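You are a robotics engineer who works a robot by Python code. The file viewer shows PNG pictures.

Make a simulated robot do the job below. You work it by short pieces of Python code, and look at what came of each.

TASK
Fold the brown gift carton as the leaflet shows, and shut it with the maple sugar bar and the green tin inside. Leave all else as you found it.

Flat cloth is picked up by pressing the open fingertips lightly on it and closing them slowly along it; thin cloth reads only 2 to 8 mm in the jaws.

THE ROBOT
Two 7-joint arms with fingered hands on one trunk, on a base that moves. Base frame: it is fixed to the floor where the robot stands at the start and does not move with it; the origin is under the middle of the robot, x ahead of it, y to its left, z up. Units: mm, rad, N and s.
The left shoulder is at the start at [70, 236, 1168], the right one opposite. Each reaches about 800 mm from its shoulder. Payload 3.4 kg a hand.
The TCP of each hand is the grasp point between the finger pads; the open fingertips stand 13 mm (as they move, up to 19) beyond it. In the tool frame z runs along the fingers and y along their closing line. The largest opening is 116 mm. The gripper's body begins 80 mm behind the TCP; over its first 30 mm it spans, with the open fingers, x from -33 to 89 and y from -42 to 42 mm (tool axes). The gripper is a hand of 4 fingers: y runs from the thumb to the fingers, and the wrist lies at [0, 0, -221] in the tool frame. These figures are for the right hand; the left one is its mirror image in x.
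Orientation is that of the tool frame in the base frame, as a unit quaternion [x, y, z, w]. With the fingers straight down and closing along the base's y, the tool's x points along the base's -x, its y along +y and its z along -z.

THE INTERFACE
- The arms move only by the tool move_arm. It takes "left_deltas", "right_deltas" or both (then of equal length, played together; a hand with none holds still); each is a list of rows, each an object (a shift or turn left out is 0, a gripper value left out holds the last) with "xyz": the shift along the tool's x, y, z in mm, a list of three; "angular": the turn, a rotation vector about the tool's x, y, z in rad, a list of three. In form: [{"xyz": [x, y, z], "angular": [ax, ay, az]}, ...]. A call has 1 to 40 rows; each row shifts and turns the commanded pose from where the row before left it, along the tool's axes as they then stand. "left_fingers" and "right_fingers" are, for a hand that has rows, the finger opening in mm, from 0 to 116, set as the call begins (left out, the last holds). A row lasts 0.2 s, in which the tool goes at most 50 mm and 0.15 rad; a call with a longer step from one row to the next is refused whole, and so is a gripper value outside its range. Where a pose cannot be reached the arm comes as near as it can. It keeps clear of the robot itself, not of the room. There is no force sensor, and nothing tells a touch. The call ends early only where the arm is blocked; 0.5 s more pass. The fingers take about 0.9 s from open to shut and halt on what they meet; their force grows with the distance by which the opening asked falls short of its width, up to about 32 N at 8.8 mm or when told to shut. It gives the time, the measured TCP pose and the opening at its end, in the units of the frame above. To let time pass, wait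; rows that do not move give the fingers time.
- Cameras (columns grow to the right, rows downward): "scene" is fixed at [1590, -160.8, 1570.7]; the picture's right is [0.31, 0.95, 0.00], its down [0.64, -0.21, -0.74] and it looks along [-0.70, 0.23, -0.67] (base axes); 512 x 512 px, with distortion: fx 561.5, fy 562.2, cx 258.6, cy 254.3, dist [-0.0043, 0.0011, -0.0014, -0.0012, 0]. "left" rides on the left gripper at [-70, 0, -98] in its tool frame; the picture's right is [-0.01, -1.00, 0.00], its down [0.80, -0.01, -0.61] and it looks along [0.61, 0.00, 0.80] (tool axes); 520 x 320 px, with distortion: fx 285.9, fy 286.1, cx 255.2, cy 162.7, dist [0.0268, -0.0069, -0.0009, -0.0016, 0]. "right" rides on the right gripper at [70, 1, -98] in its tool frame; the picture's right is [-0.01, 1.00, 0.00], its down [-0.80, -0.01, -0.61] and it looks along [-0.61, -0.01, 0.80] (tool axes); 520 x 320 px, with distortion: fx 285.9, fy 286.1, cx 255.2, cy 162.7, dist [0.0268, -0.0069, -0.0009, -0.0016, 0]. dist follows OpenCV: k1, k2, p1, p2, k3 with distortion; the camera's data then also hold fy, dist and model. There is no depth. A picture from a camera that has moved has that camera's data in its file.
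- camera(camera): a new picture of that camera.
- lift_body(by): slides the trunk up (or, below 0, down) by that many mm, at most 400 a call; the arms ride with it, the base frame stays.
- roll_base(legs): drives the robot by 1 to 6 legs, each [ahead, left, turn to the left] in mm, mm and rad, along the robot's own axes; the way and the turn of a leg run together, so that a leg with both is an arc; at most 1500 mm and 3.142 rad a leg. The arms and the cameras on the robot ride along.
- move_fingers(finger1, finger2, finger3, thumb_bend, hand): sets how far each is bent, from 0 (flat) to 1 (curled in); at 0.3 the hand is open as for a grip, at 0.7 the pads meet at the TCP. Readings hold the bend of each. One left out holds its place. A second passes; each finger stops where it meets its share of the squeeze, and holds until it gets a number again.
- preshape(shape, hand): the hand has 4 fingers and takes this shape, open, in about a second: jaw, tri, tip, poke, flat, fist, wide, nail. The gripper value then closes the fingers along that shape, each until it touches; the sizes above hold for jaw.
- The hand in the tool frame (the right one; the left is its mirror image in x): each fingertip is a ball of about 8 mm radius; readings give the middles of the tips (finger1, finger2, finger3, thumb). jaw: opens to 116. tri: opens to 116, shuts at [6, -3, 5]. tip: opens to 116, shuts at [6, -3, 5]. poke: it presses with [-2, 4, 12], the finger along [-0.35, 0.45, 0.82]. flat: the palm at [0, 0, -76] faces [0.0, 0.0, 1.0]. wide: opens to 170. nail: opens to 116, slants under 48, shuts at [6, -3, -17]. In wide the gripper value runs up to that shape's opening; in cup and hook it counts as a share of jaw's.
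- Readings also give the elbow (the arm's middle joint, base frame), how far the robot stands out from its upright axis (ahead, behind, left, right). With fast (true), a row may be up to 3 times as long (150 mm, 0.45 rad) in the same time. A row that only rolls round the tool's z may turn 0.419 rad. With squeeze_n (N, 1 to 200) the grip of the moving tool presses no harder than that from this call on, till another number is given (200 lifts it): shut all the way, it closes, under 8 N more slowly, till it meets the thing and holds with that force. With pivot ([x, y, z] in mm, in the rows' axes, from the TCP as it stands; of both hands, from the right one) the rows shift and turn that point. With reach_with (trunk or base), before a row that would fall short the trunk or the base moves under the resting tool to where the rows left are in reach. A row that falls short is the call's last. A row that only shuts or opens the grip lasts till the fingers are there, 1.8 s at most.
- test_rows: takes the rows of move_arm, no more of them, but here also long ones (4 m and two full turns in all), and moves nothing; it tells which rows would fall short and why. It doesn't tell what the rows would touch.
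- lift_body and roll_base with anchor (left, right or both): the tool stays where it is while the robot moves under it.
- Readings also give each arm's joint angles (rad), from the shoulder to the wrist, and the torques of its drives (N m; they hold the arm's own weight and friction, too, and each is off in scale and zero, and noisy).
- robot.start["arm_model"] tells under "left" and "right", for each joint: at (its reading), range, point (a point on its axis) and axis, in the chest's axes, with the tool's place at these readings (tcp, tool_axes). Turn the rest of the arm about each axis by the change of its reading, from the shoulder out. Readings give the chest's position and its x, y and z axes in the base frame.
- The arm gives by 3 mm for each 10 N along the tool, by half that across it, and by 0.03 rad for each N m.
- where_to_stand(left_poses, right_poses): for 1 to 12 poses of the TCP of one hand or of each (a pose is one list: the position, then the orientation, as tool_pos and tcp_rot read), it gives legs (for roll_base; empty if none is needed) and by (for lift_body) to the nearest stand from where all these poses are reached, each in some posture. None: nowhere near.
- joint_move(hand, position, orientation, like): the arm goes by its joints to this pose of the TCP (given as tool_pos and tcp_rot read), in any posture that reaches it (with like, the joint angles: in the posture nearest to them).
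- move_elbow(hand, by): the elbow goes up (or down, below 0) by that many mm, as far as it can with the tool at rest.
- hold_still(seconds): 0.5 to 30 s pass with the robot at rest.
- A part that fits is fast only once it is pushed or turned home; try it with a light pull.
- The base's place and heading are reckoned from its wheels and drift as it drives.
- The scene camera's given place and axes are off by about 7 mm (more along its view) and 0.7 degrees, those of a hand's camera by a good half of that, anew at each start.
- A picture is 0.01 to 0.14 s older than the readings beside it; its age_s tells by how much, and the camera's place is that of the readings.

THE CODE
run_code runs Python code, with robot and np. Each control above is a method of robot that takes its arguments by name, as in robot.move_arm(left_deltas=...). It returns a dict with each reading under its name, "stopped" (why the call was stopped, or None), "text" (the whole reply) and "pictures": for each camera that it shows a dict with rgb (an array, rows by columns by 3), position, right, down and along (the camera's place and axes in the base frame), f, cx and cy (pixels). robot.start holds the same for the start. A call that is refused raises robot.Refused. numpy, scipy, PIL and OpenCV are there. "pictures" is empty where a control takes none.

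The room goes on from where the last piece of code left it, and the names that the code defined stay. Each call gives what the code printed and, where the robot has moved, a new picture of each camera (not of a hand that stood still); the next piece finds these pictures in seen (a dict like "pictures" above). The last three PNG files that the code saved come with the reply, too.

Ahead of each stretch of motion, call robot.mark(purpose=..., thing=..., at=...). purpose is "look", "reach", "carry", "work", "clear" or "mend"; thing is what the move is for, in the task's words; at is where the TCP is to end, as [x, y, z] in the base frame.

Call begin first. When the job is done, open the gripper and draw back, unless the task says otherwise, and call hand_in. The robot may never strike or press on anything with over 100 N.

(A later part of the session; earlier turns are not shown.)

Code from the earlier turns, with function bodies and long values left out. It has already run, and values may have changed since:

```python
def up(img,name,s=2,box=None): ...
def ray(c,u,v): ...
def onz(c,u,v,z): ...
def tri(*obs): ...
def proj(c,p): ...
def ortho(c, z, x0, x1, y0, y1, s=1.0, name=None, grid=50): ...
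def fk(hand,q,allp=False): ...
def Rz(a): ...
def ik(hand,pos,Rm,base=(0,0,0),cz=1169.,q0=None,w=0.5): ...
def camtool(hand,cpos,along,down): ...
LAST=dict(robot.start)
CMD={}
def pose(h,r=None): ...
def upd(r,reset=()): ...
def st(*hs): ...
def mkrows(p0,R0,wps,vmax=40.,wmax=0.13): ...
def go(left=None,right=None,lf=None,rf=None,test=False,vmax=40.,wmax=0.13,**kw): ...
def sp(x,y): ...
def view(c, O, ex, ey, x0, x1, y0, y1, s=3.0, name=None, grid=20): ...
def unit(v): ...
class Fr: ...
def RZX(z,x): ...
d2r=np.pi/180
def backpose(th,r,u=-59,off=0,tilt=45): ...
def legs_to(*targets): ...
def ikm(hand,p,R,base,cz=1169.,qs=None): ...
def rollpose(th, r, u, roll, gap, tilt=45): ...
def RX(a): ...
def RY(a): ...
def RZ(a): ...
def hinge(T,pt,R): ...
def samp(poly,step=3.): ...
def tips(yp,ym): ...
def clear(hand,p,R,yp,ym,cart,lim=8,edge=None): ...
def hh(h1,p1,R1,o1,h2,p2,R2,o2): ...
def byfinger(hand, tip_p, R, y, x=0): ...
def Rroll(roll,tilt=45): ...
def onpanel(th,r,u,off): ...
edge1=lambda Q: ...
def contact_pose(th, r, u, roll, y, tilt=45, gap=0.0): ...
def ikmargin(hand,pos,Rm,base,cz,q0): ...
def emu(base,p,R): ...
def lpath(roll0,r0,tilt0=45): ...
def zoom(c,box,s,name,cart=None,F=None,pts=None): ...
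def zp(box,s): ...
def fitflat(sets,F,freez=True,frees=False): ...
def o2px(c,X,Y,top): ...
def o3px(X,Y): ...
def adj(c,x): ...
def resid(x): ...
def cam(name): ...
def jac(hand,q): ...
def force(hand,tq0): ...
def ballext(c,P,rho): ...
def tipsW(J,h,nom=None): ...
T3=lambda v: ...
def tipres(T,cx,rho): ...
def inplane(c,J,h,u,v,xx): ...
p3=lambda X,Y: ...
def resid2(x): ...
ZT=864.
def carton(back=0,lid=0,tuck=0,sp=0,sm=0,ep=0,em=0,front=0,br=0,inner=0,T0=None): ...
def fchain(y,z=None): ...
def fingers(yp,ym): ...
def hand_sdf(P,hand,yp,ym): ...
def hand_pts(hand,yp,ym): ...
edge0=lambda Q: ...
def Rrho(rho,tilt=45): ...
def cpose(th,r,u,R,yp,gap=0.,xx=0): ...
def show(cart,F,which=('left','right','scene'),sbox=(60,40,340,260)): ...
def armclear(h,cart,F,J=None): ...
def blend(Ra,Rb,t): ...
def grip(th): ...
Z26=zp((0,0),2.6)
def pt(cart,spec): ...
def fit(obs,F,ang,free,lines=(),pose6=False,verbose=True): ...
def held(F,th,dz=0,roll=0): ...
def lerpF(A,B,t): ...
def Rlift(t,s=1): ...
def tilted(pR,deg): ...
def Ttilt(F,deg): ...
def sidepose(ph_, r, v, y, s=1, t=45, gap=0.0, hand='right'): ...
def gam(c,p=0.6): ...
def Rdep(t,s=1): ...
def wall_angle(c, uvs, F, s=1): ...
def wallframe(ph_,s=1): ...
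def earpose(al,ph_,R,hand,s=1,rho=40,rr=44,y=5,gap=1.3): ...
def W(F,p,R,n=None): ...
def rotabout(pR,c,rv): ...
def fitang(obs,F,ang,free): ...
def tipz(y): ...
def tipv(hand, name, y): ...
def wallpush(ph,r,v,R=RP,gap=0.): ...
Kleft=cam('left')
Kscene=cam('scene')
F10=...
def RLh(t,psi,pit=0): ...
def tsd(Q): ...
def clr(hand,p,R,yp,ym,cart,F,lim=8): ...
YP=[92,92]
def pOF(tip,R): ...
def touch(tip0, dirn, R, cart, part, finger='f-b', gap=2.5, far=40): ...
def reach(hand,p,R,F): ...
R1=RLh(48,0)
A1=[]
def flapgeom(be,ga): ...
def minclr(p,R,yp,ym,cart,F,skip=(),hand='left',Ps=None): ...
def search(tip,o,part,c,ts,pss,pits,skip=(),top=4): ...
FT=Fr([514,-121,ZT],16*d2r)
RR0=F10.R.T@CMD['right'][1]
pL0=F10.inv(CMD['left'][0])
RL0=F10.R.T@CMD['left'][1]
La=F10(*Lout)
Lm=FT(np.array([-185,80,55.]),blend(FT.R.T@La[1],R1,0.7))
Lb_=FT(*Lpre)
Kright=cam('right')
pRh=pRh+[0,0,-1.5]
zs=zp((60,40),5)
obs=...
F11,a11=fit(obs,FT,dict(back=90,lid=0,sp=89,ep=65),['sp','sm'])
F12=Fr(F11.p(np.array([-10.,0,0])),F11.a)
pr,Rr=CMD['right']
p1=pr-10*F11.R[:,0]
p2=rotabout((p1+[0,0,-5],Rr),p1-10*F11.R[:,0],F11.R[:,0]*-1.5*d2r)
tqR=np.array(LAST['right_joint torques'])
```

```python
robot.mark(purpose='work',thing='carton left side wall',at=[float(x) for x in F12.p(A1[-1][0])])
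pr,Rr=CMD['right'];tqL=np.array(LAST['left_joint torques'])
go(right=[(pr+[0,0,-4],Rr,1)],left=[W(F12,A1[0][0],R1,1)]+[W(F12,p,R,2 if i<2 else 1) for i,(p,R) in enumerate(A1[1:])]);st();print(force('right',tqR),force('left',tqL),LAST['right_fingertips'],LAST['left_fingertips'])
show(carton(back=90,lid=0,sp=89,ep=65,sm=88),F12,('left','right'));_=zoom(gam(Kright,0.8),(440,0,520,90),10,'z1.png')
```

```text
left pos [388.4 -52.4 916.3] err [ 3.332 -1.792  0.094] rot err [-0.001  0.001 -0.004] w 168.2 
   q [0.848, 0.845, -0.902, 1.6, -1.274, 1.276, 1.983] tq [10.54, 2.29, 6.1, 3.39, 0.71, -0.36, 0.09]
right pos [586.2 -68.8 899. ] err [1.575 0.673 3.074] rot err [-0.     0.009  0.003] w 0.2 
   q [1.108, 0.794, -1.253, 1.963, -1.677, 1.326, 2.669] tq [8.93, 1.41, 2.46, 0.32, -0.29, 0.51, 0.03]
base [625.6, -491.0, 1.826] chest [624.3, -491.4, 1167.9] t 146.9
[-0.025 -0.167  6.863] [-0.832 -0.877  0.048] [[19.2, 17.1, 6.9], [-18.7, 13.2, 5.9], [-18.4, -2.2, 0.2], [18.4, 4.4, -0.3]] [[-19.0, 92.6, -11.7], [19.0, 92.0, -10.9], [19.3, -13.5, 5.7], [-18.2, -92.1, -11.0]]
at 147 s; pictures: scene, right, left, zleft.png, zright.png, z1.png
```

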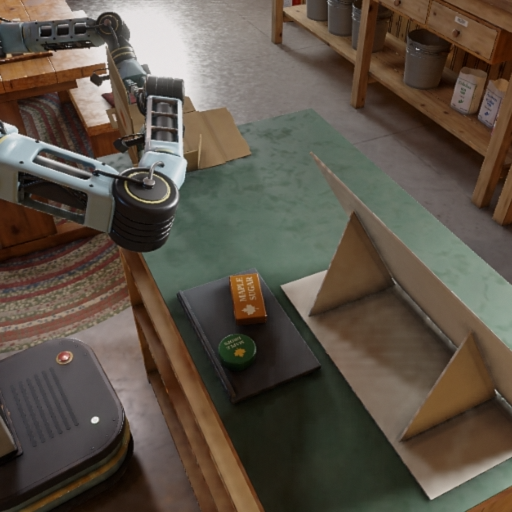

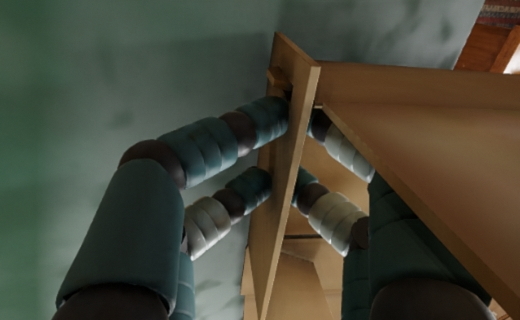

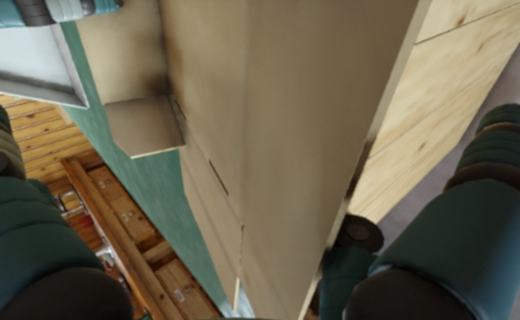

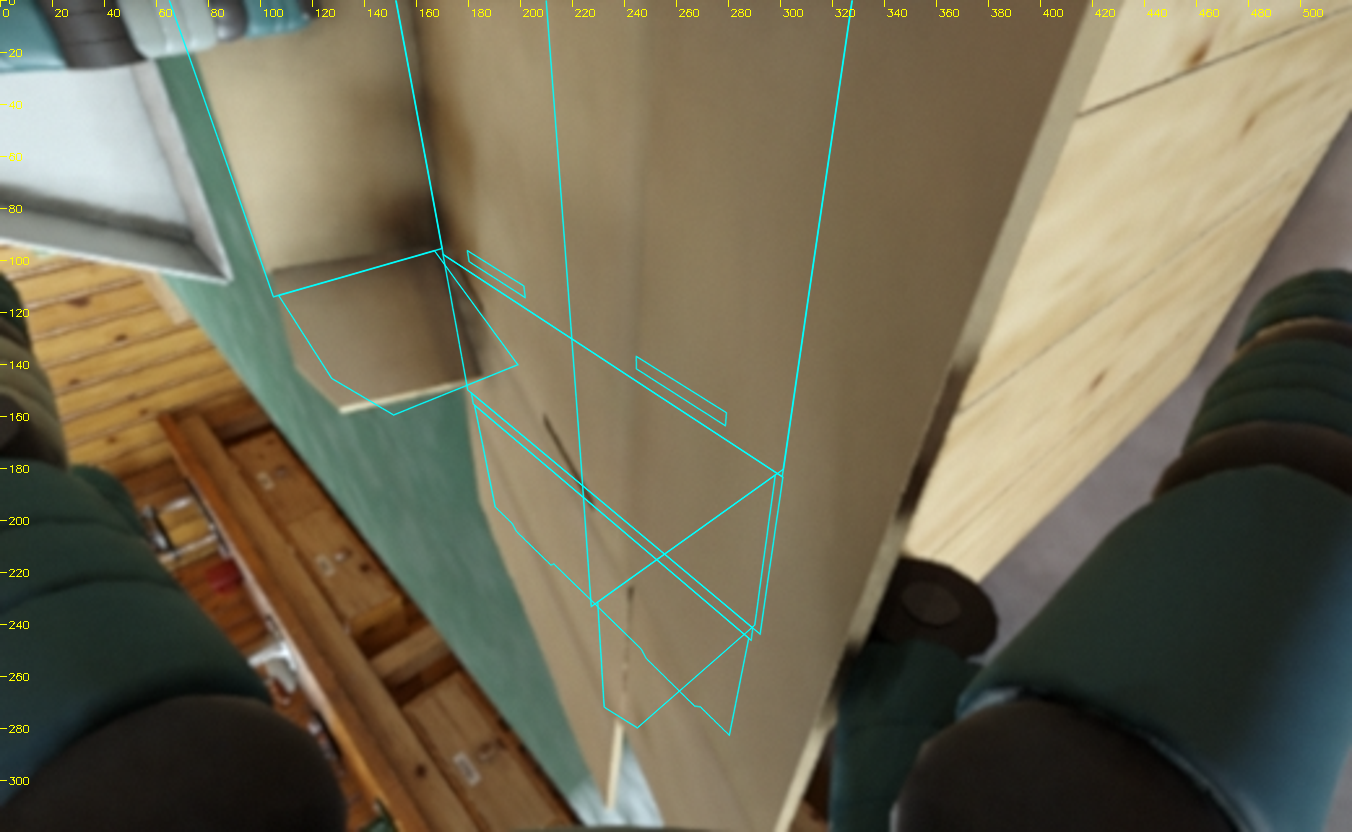

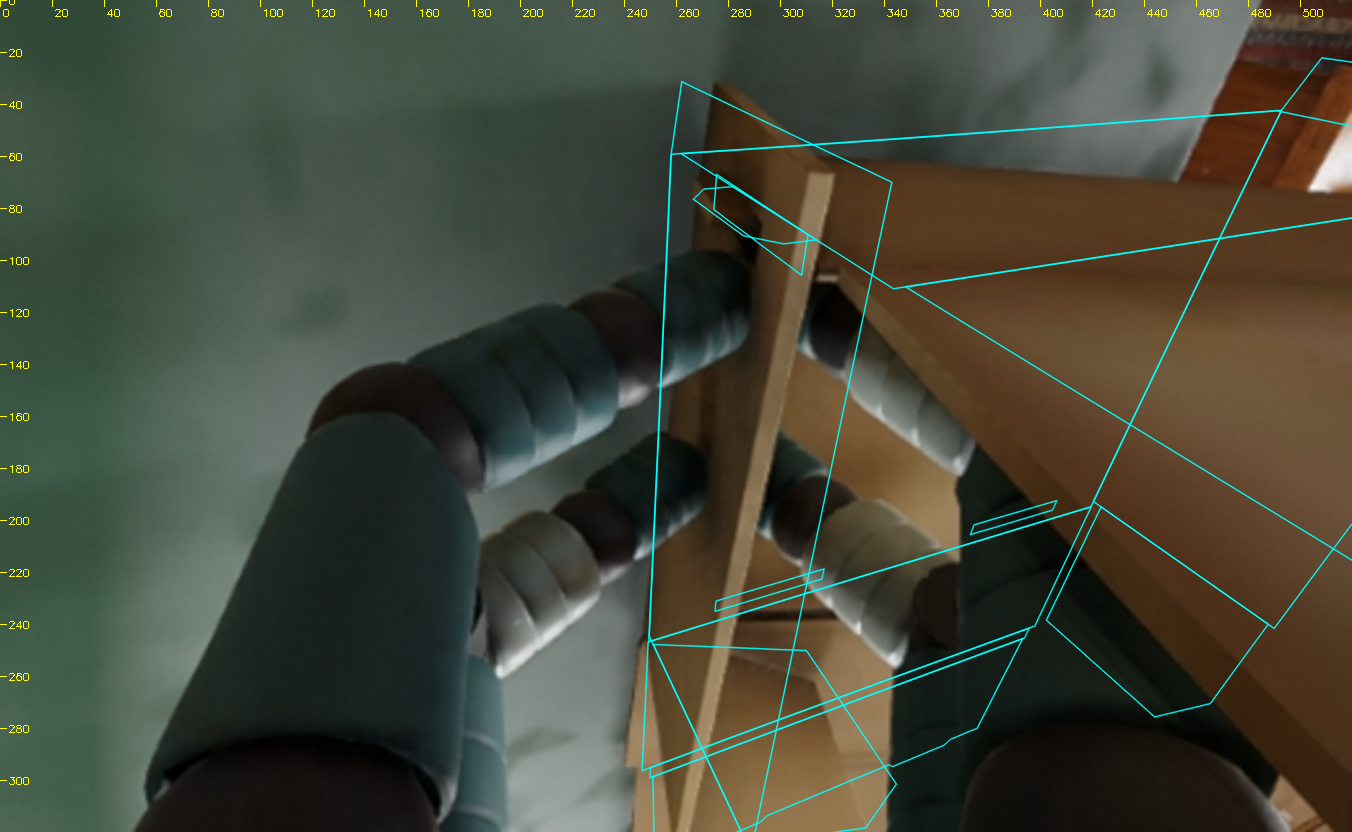

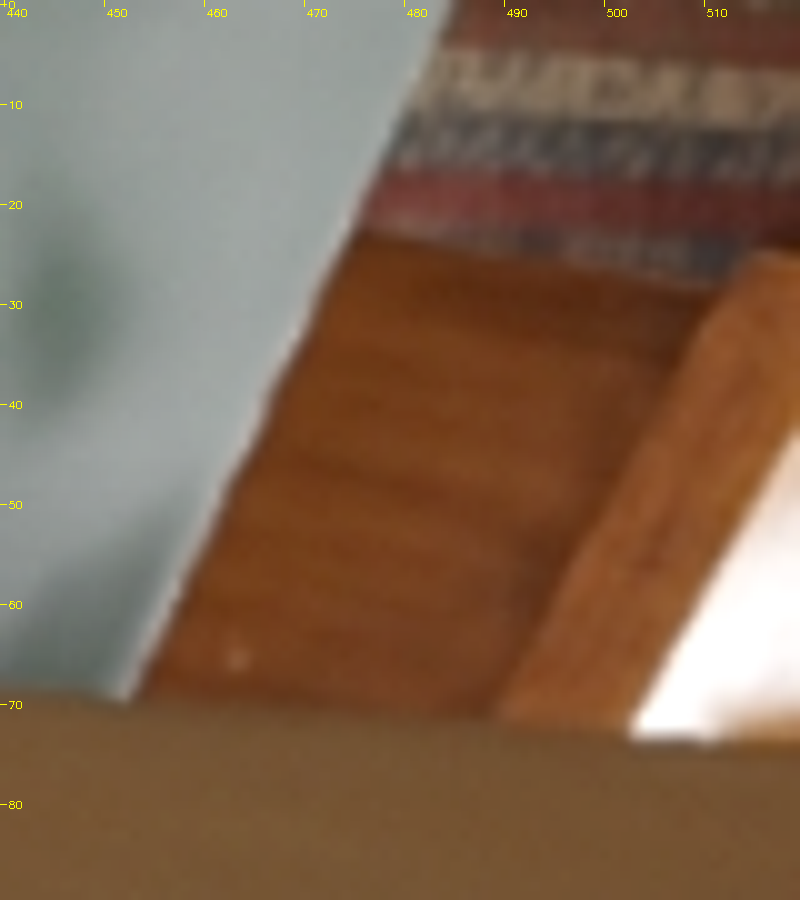

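```python
Kscene=cam('scene')
obs=[(Kright,('sidep',2),Z26(835,173)),(Kright,('sidep',1),Z26(727,82)),(Kright,('front',2),Z26(625,765)),
(Kleft,('fslot-1',0,3),Z26(545,415)),(Kleft,('fslot-1',1,2),Z26(594,508)),(Kleft,('earm',0),Z26(632,588)),(Kleft,('earp',3),Z26(340,409)),(Kleft,('earp',4),Z26(480,377)),(Kleft,('sidep',3),Z26(272,270)),(Kleft,('inner',11),Z26(610,808))]
lines=[(Kleft,('sidem',2,3),Z26(1093,0)),(Kleft,('sidem',2,3),Z26(893,520)),(Kleft,('sidem',0,4),Z26(645,200))]
G,a,T=fit(obs,F12,dict(back=90,lid=0,sp=89,ep=65,sm=10),['sp','sm'],lines=lines,pose6=True)
cc=carton(**a,T0=T);print(cc['floor'].round(1))
zoom(Kleft,(0,0,520,320),2.6,'z1.png',cc,G);zoom(Kscene,(60,40,340,260),5,'z2.png',cc,G)
p,R=pose('left');print(G.inv(p),clr('left',G.inv(p),G.R.T@R,YP,[92,13],cc,G));print([G.inv(t).round(1) for t in tipsW(LAST,'right')]);print(LAST['right_bend'],LAST['left_bend'])
```

```text
O [ 486.336 -108.65   864.   ] deg 5.79 {'back': 90.0, 'lid': 0.0, 'sp': 89.9, 'ep': 65.0, 'sm': -0.1} [-0.275 15.891 22.445] res [-0.9 -0.6  1.1 -0.6  0.7  1.6  0.2  1.3  0.2 -0.5  0.4  0.2  1.2  0.7  1.2  1.  -1.8  1.6 -0.1 -4.3  0.1 -0.2 -0.8]
[[-82.5   0.1  45.9]
 [ 82.5  -0.1  -1. ]
 [ 82.5 133.4  -1.7]
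 [-82.5 133.6  45.3]]
[-91.766  65.837  52.3  ] OF/sidem -0.2
[array([88. ,  7.9, 35.7]), array([86.3, 45.9, 34.2]), array([102.6,  48. ,  33.5]), array([102.2,  10.9,  37.4])]
[0.63, 0.67, 0.74, 0.77] [0.01, 0.0, 0.65, 0.0]
at 147 s; pictures: z1.png, z2.png
```

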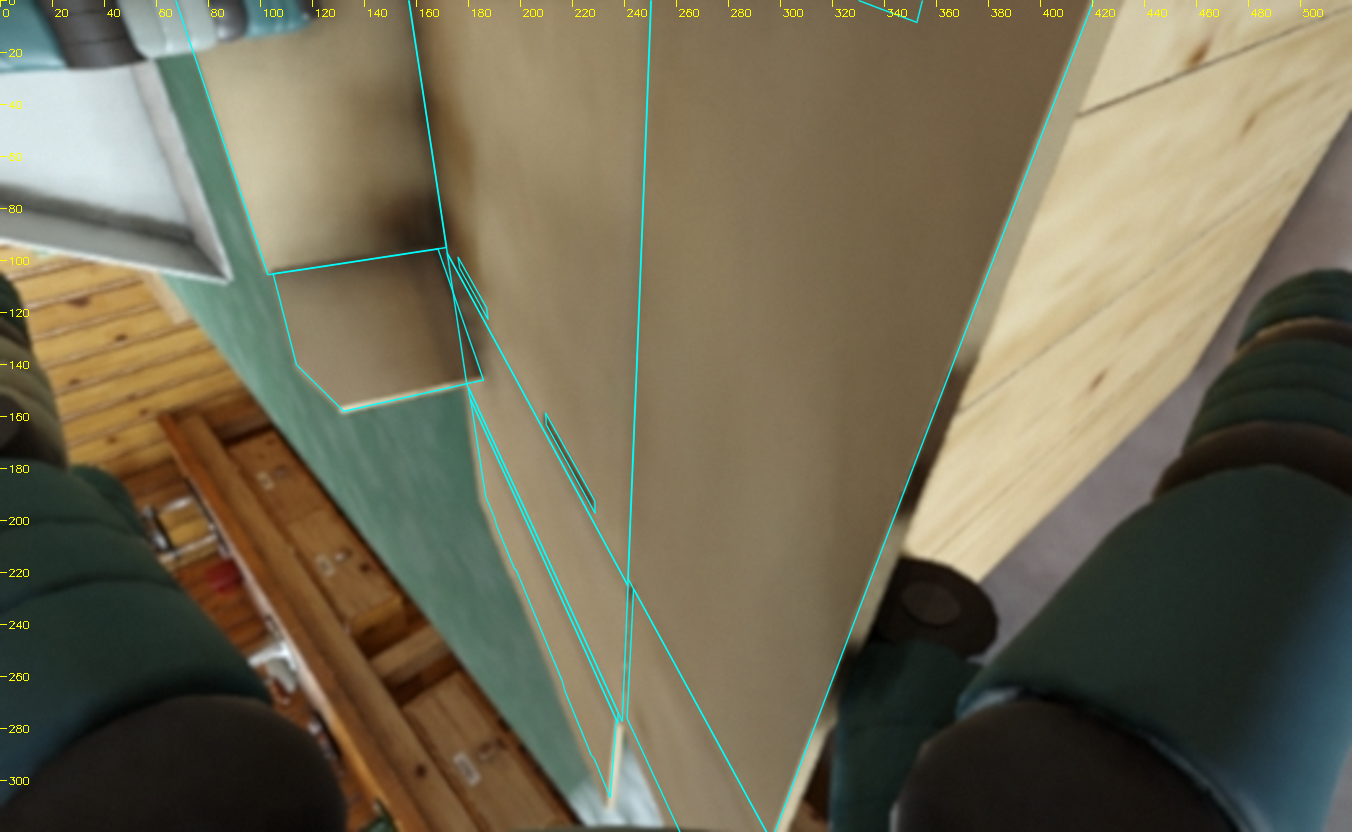

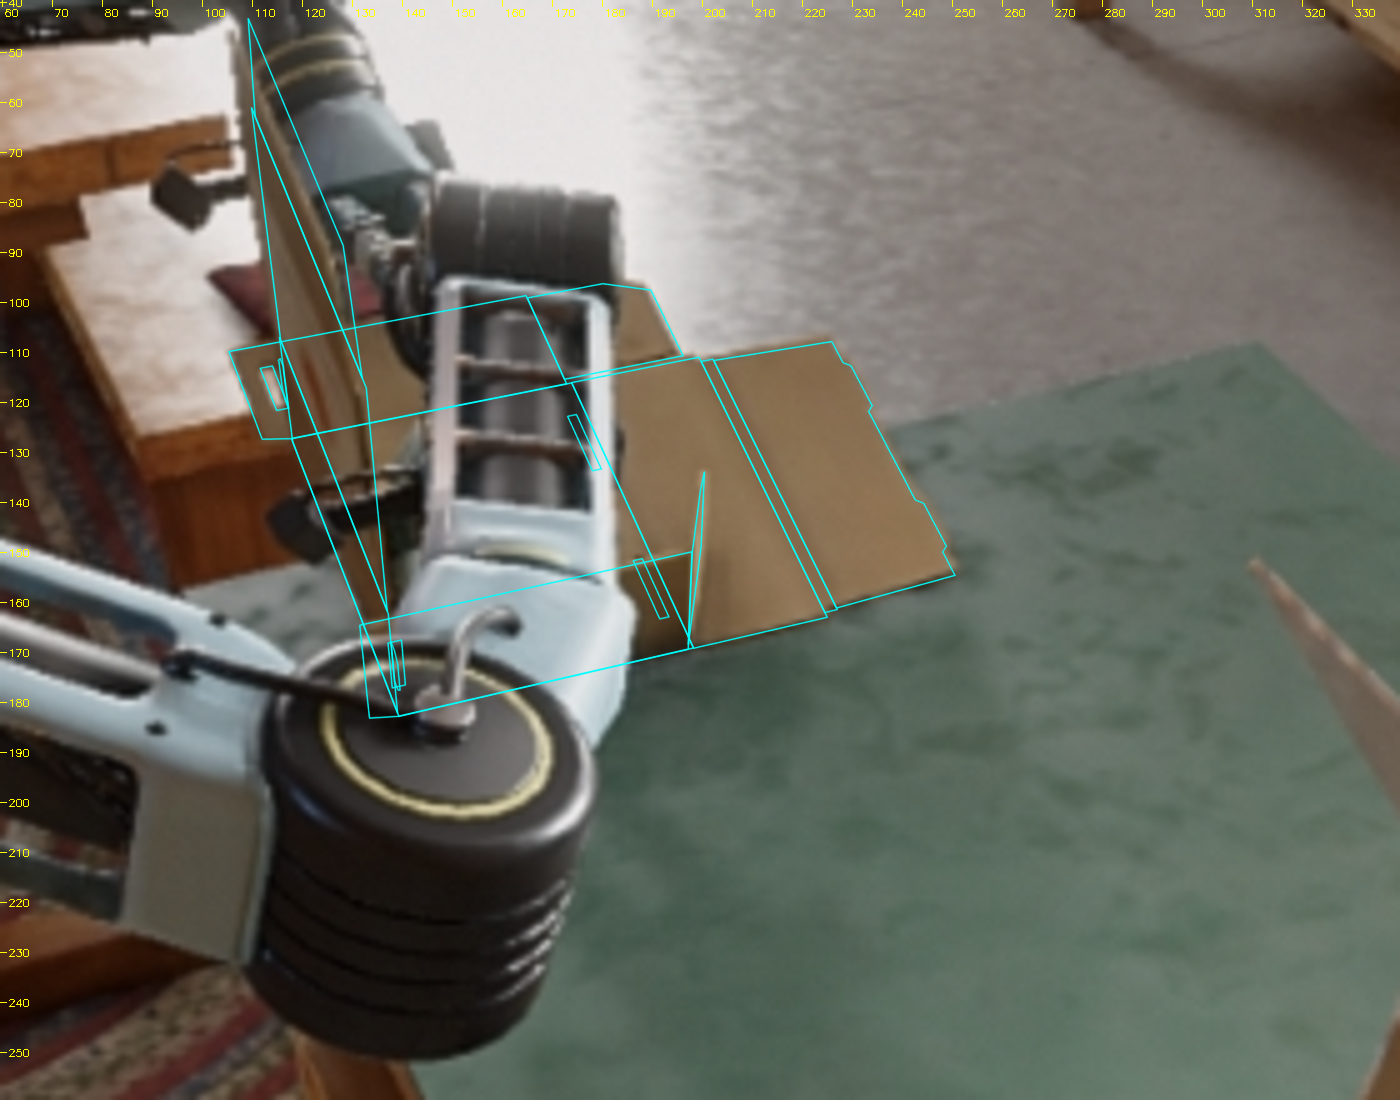

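```python
G0=Fr([483,-109,ZT],5.8*d2r)
pr,Rr=CMD['right'];pl,Rl=CMD['left']
r1=pr-7*G0.R[:,0]+[0,0,5];r2=r1-40*G0.R[:,1]+6*G0.R[:,0]
G1=Fr(G0.p(np.array([8.,-40,0])),8*d2r)
l1=pl+[0,0,-60]-5*G0.R[:,0]
robot.mark(purpose='mend',thing='carton, lowered flat again',at=[float(x) for x in r2])
go(right=[(r1,Rr,3),(r2,Rr,4)],left=[(l1,Rl,3),W(G1,A1[0][0]+[-2,0,-6],R1,4)]);st();print(LAST['right_fingertips'],LAST['left_fingertips'])
show(carton(back=90,lid=0,sp=89,ep=65),G1)
```

```text
left pos [349.8 -86.8 857.3] err [ 1.228 -0.03   2.219] rot err [ 0.003  0.    -0.   ] w 168.2 
   q [0.7, 0.937, -0.895, 1.567, -1.222, 1.246, 1.754] tq [9.33, 4.32, 5.91, 3.24, 0.71, -0.06, 0.11]
right pos [ 587.4 -108.6  900.6] err [-0.272  0.769 -0.326] rot err [-0.     0.003 -0.001] w 0.2 
   q [1.084, 0.833, -1.265, 2.122, -1.728, 1.323, 2.798] tq [9.67, 1.37, 4.65, 1.98, 0.25, -0.01, -0.11]
base [625.6, -491.0, 1.826] chest [624.2, -491.1, 1167.9] t 148.9
[[19.2, 17.1, 6.9], [-18.7, 13.2, 5.9], [-18.8, 0.9, -2.5], [16.9, 5.6, -2.5]] [[-19.0, 92.6, -11.7], [19.0, 92.0, -10.9], [19.4, -9.6, 6.0], [-18.2, -92.1, -11.0]]
at 149 s; pictures: scene, right, left, zleft.png, zright.png, zscene.png
```

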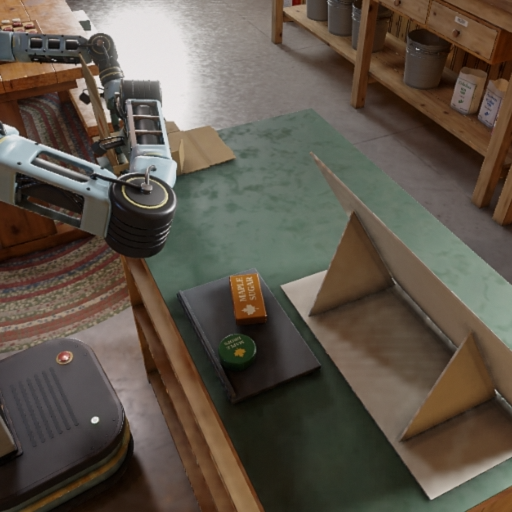

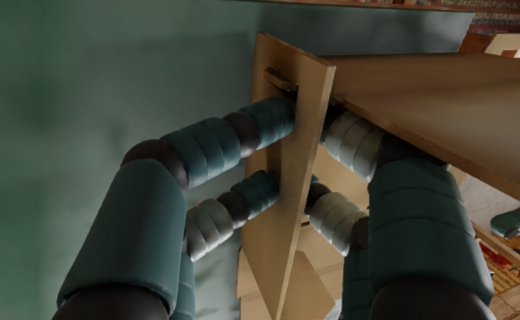

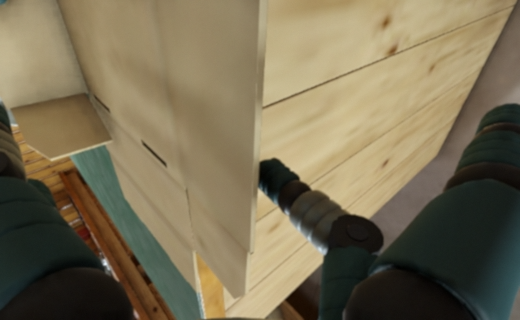

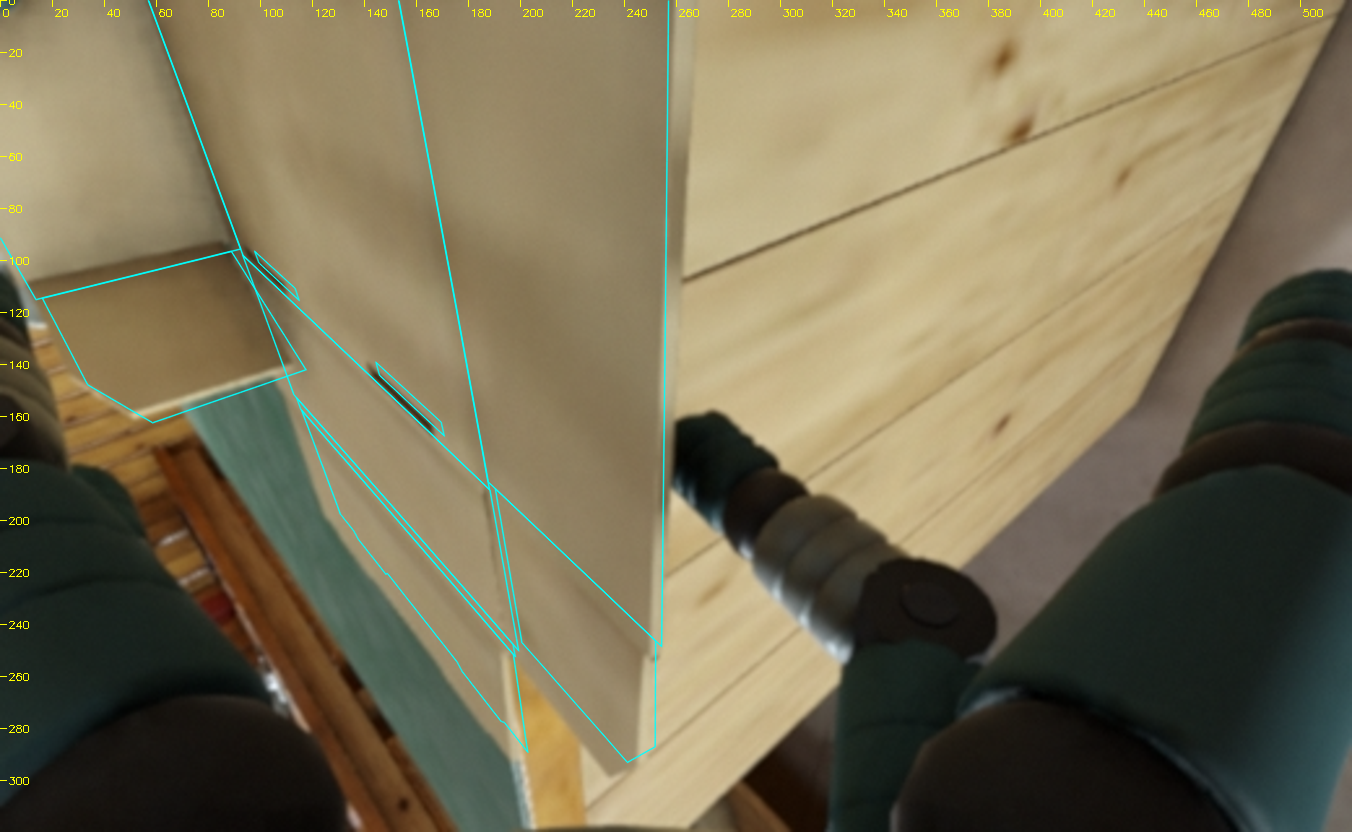

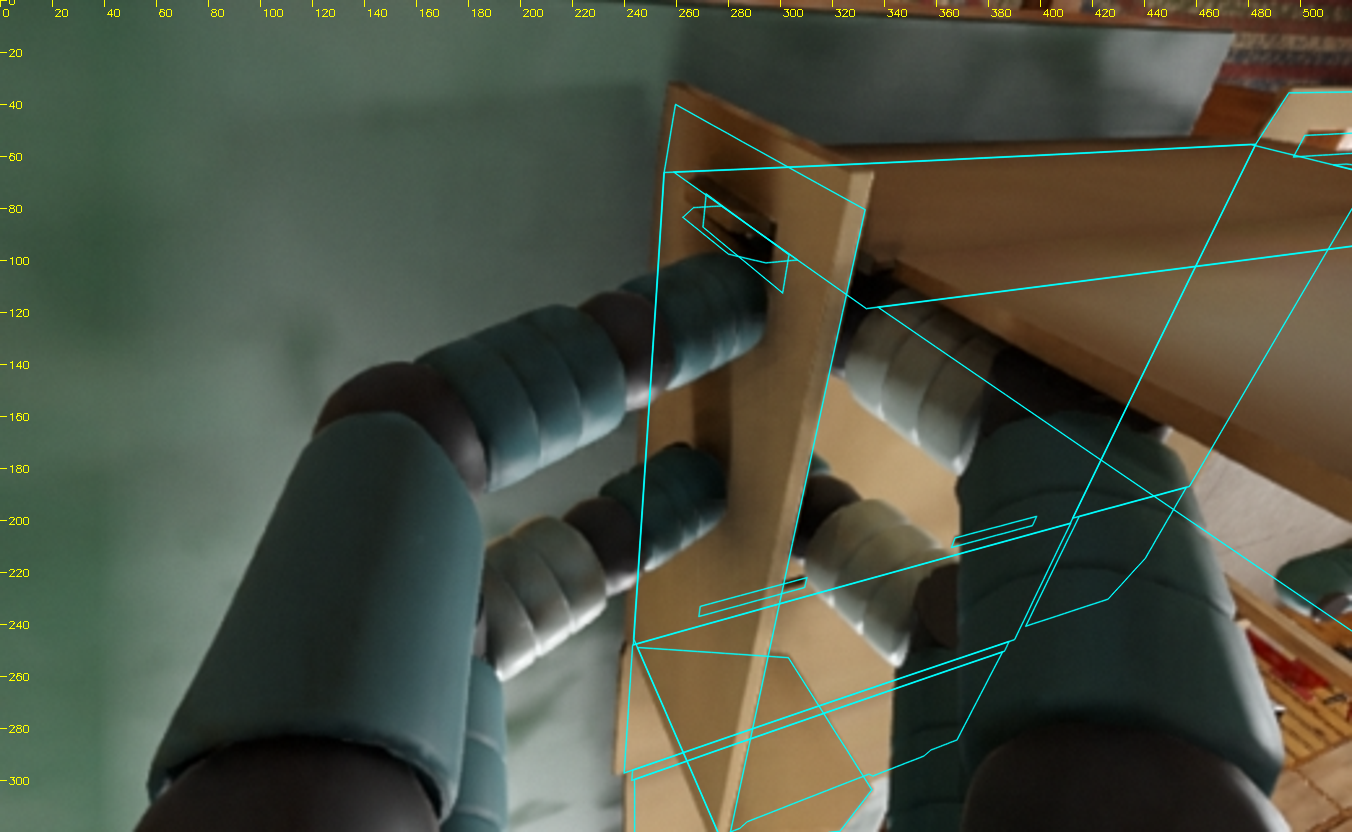

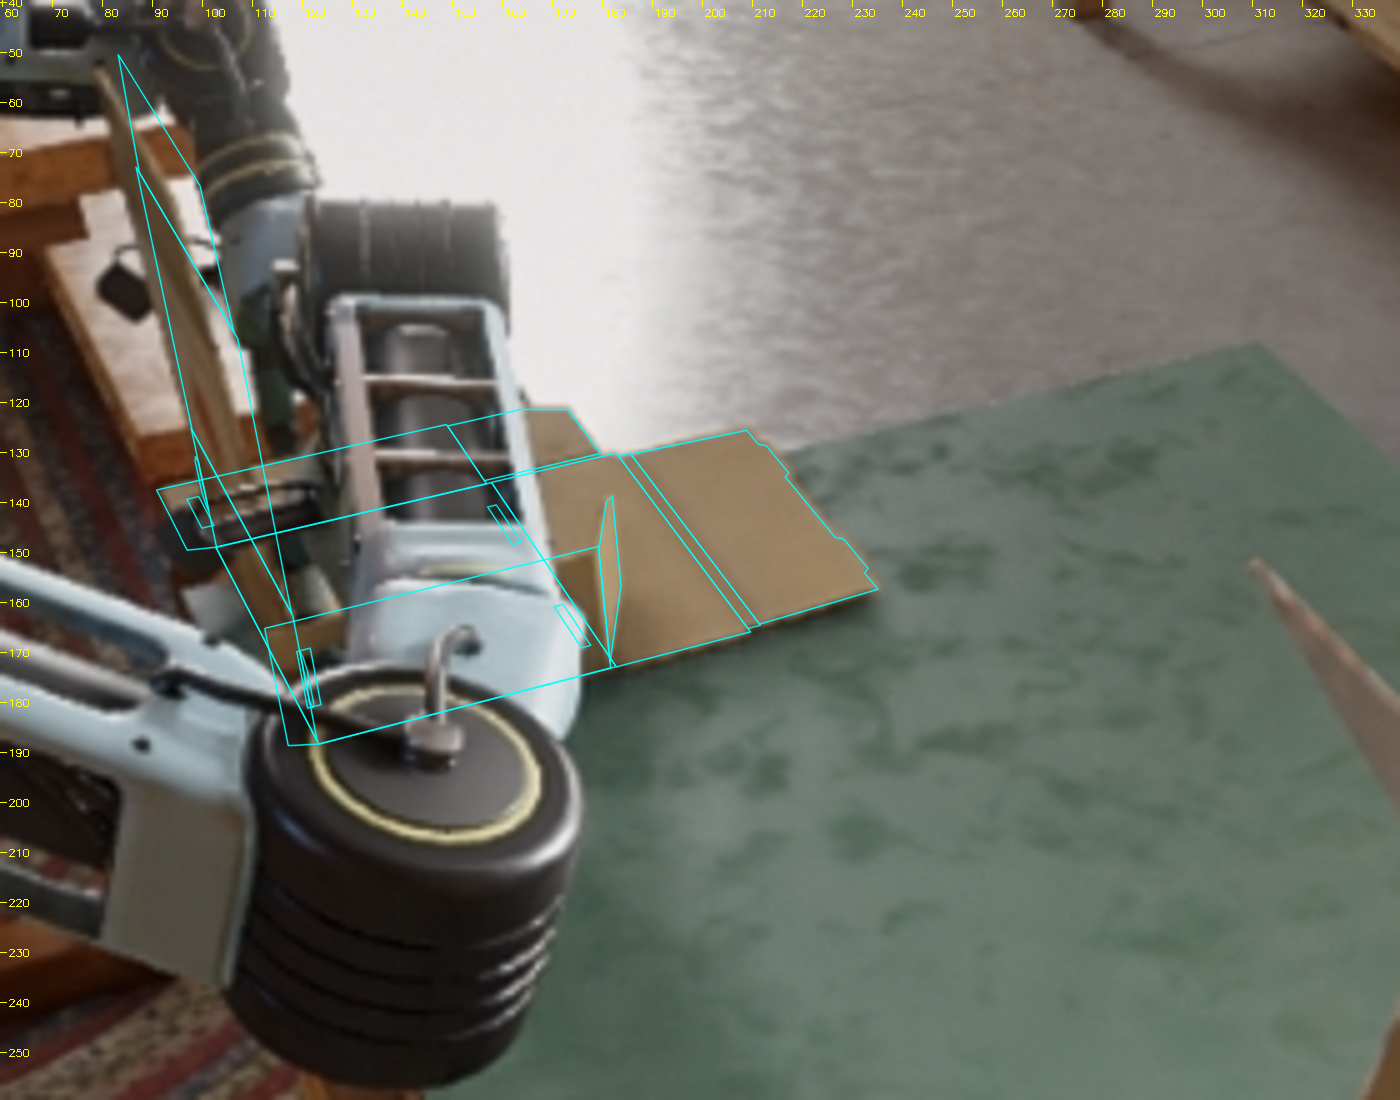

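```python
G1=Fr(G1.p(np.array([0,-3.,0])),8*d2r)
RH2=RZ(20)@Rlift(95);YI=62.
tipN=np.array([0,13,8.])
pH=np.array([111.,0,0]);q=RH2@tipv('right','IN',YI);pH[1]=13-q[1];pH[2]=8-q[2]
print(pH,[ (pH+RH2@tipv('right',n,y)).round(1) for n,y in(('IN',YI),('IF',YI),('ON',YI),('OF',YI),('OF',-9),('ON',-9))])
print(clr('right',pH,RH2,YI,YI,carton(back=92,lid=0,sp=50,ep=65),G1),'|',clr('right',pH,RH2,YI,-9,carton(back=92,lid=0,sp=90,ep=90,front=90,br=45,inner=45),G1))
pc=G1.inv(CMD['right'][0]);Rc=G1.R.T@CMD['right'][1]
rw=[W(G1,pc,Rc,2),W(G1,[104,42,42],blend(Rc,RH2,0.5)),W(G1,pH+[0,0,12],RH2)]
r=go(right=rw+[W(G1,pH,RH2)],test=True)
if 'every row' in r['text']:
    robot.mark(purpose='reach',thing='carton floor, to hold it down',at=[float(x) for x in G1.p(pH)])
    go(right=rw,rf=108);st('right');print(LAST['right_fingertips'])
    show(carton(back=62,lid=0,sp=50,ep=65),G1)
```

```text
[111.     51.825  18.534] [array([59.9, 13. ,  8. ]), array([46.9, 48.7,  8. ]), array([176. ,  55.2,  18.8]), array([163. ,  91. ,  18.8]), array([95.4, 66.4, 26.1]), array([108.4,  30.7,  26.1])]
IN/floor 0.2 IF/floor 0.1 IN/back 0.5 IN/lid 0.8 body/lid -1.4 wrist/lid 5.1 wrist/tuck 7.3 IN/table 2.0 IF/table 2.0 | IN/floor 0.2 IF/floor 0.1 IN/back 0.5 IN/lid 0.8 body/lid -1.4 wrist/lid 5.1 wrist/tuck 7.3 IN/sidep 6.2 OF/sidep 1.6 IF/inner 3.0 IN/table 2.0 IF/table 2.0
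9 rows: every row is in reach
right fingertips at the last pose, as now bent (base frame): [[593.0, -108.0, 874.0], [578.0, -72.0, 876.0], [588.0, -67.0, 885.0], [601.0, -102.0, 884.0]]
right pos [596.4 -82.4 895. ] err [-1.726  1.789  0.466] rot err [0.002 0.002 0.002] w 106.9 
   q [1.288, 0.538, -1.443, 1.937, -1.847, 1.716, 2.707] tq [11.95, -0.1, 5.13, 0.99, -0.06, 0.12, -0.09]
base [625.6, -491.0, 1.826] chest [624.1, -490.1, 1168.8] t 152.0
[[19.8, 61.7, 3.9], [-18.7, 62.1, 4.6], [-19.9, -62.2, 5.1], [17.9, -61.1, 4.9]]
at 152 s; pictures: scene, right, zleft.png, zright.png, zscene.png
```

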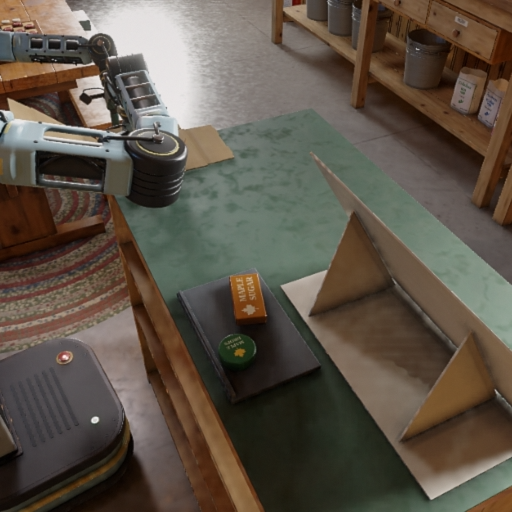

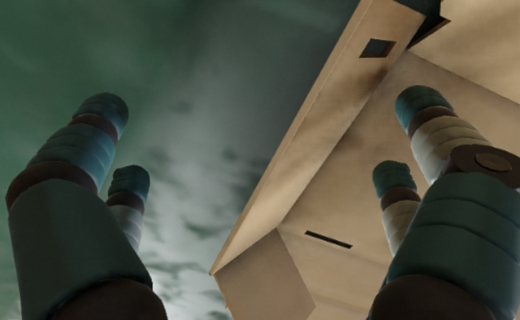

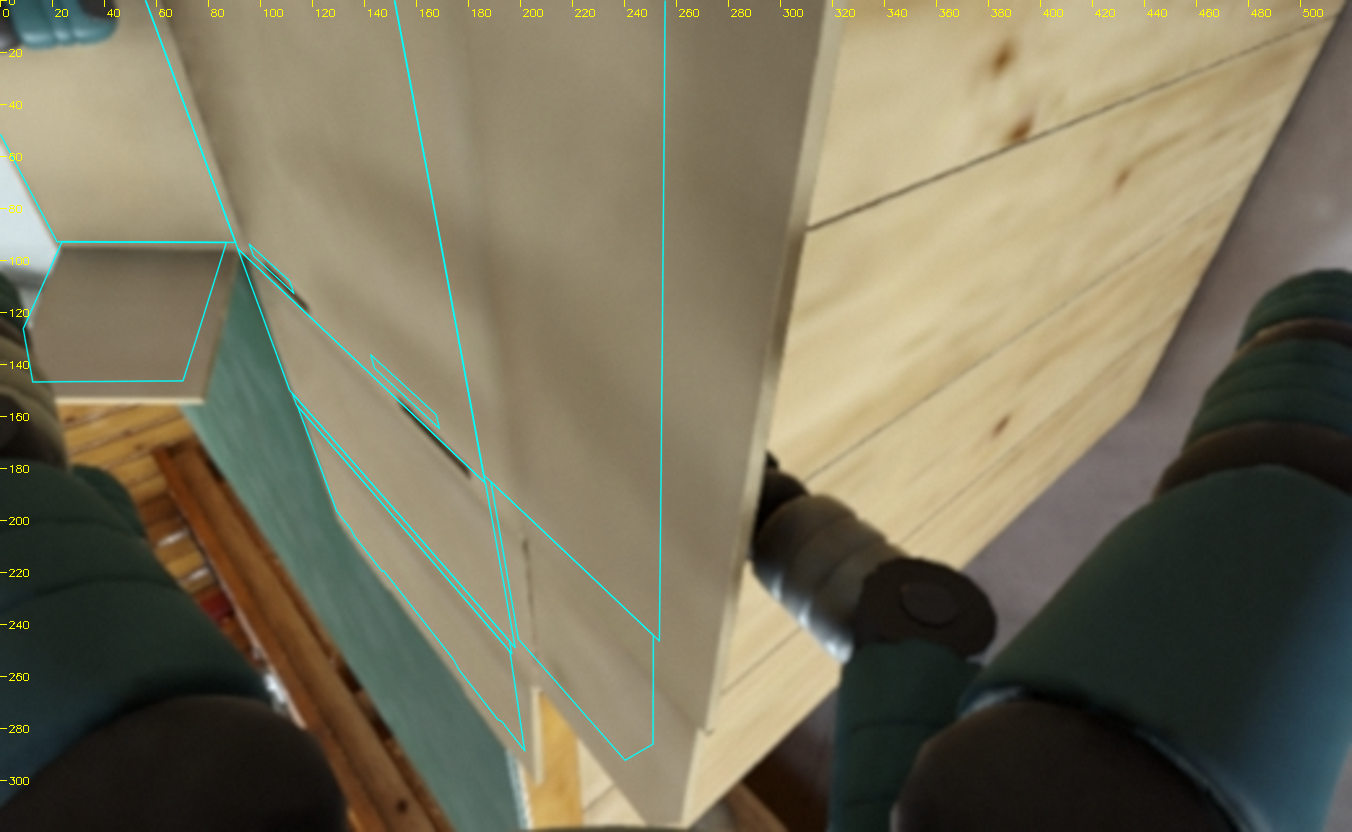

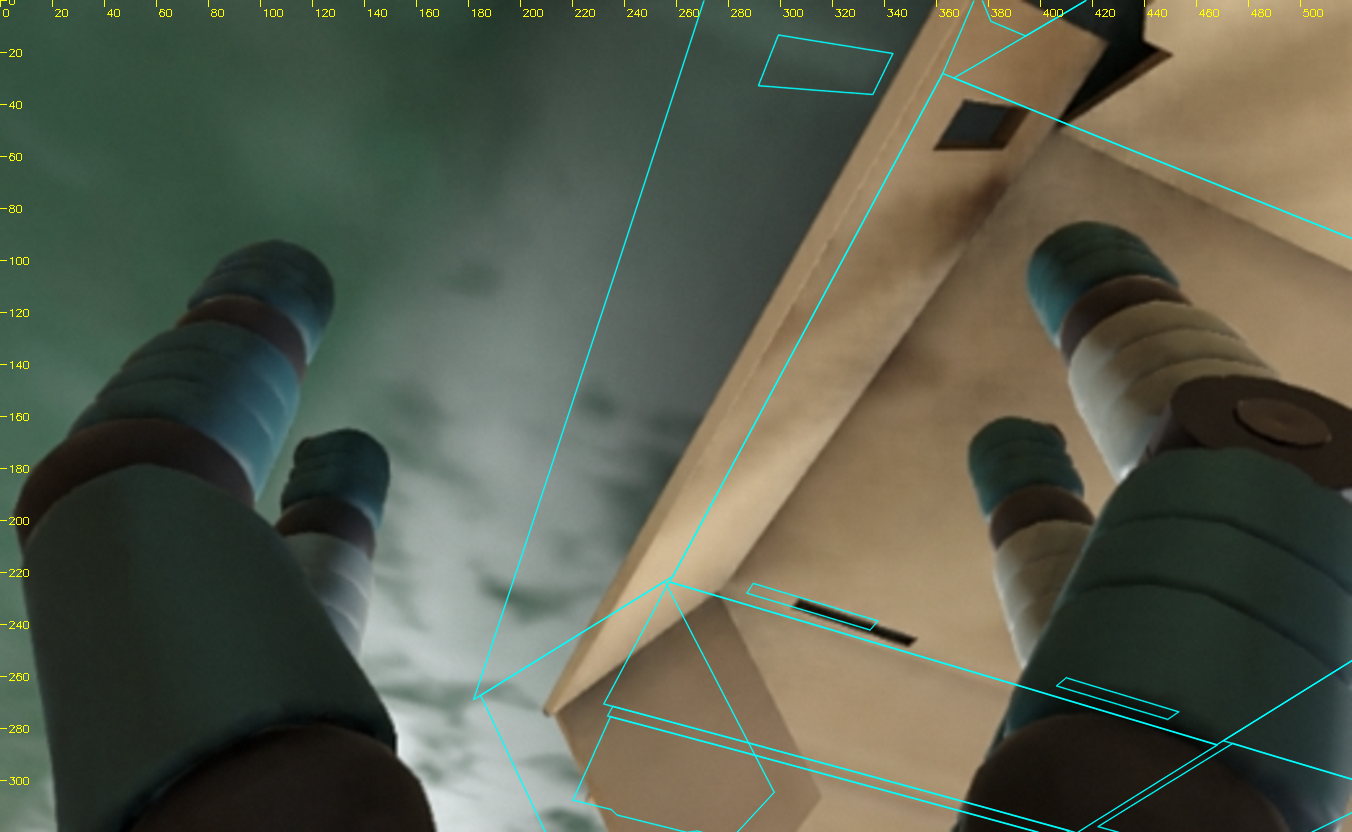

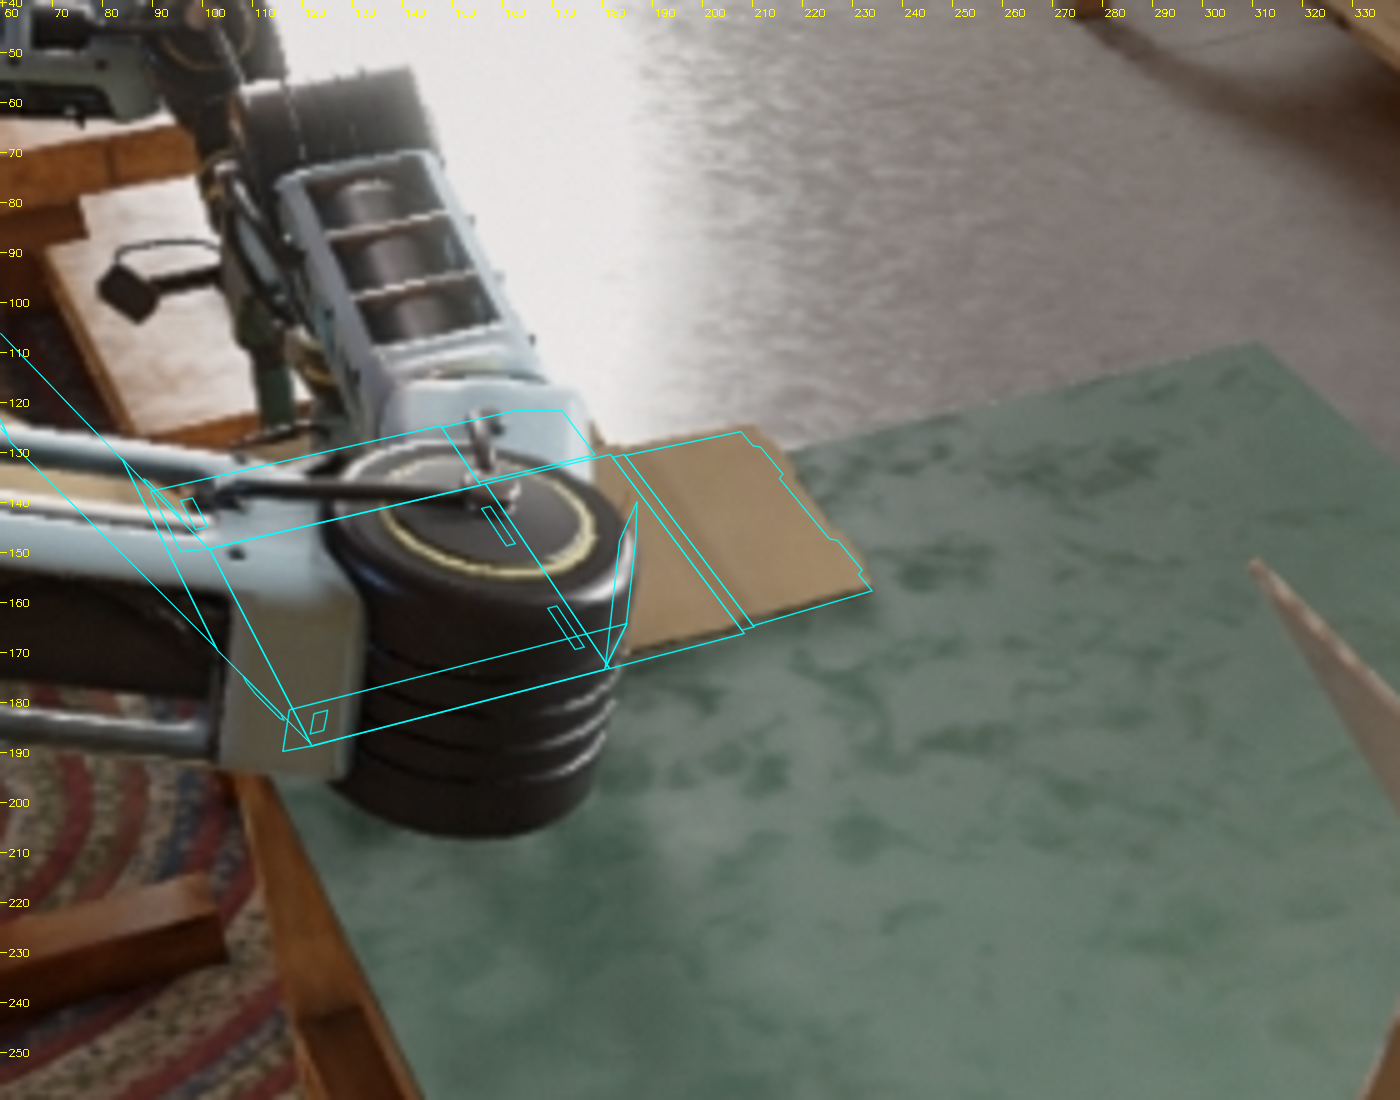

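```python
obs=[(Kright,('fslot1',1,2),Z26(795,603)),(Kright,('fslot1',0,3),Z26(914,642)),(Kright,('sidep',3),Z26(553,710)),(Kright,('sidep',1),Z26(1106,44)),(Kright,('back',1),Z26(1063,128)),(Kright,('tab1',0),Z26(1172,54)),(Kright,('earp',4),Z26(820,797)),(Kright,('earp',0),Z26(720,595)),
(Kright,('slotp',2),Z26(933,150)),(Kright,('slotp',1),Z26(963,100)),
(Kleft,('fslot-1',0,3),Z26(400,404)),(Kleft,('fslot-1',1,2),Z26(470,477)),(Kleft,('earm',0),Z26(526,536)),(Kleft,('sidem',3),Z26(697,729)),(Kscene,('inner',11),zs(757,425))]
G2,a2=fit(obs,G1,dict(back=55,lid=0,sp=52,ep=65,sm=0),['sp','ep','back','sm'])
fit(obs,G1,dict(back=55,lid=0,sp=52,ep=65,sm=0),['sp','ep','back','sm'],pose6=True)
zoom(Kright,(0,0,520,320),2.6,'z2.png',carton(**a2),G2)
for v in (0,131,190,235,260): 
    q=G2.p(np.array([-86.,v,0]));print(v,((437-0.12*(q[1]+180))-q[0]).round(1),end='; ')
print(G2.inv(pose('right')[0]),[G2.inv(t).round(1) for t in tipsW(LAST,'right')],G2.inv(tipsW(LAST,'left')[2]))
```

```text
O [ 474.611 -148.912  864.   ] deg 5.01 {'back': 45.2, 'lid': 0.0, 'sp': 53.2, 'ep': 64.9, 'sm': 1.4}  res [ 0.   0.8 -0.4  1.2 -1.5  5.6 -0.3 -1.7 -0.1 -0.6  0.7  0.2  0.1  1.4 -2.7  0.4  0.2 -0.8 -0.2  0.5 -0.1 -1.1  0.3 -1.4  0.2  2.   1.1  1.3 -1.
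 -0.8]
O [ 474.078 -148.76   864.   ] deg 4.93 {'back': 44.7, 'lid': 0.0, 'sp': 53.5, 'ep': 65.1, 'sm': 0.3} [-0.311  0.649  0.138] res [ 0.3 -0.5 -0.4  0.5 -0.9  2.8 -0.1 -1.3  0.2 -0.5  0.4  0.1 -0.  -0.5 -2.3 -1.2 -0.2 -0.8 -0.6  0.7  0.5 -0.7  0.4 -0.7  0.   3.   1.7  2.1 -0.9
 -0.7]
0 45.2; 131 41.0; 190 39.1; 235 37.7; 260 36.9; [127.137  55.611  31.   ] [array([78.7, 13.5, 21.7]), array([63.2, 48.7, 21.1]), array([176.7,  98.4,  31.4]), array([190.5,  63.2,  31.4])] [-122.344   90.918  -19.62 ]
at 152 s; pictures: z2.png
```

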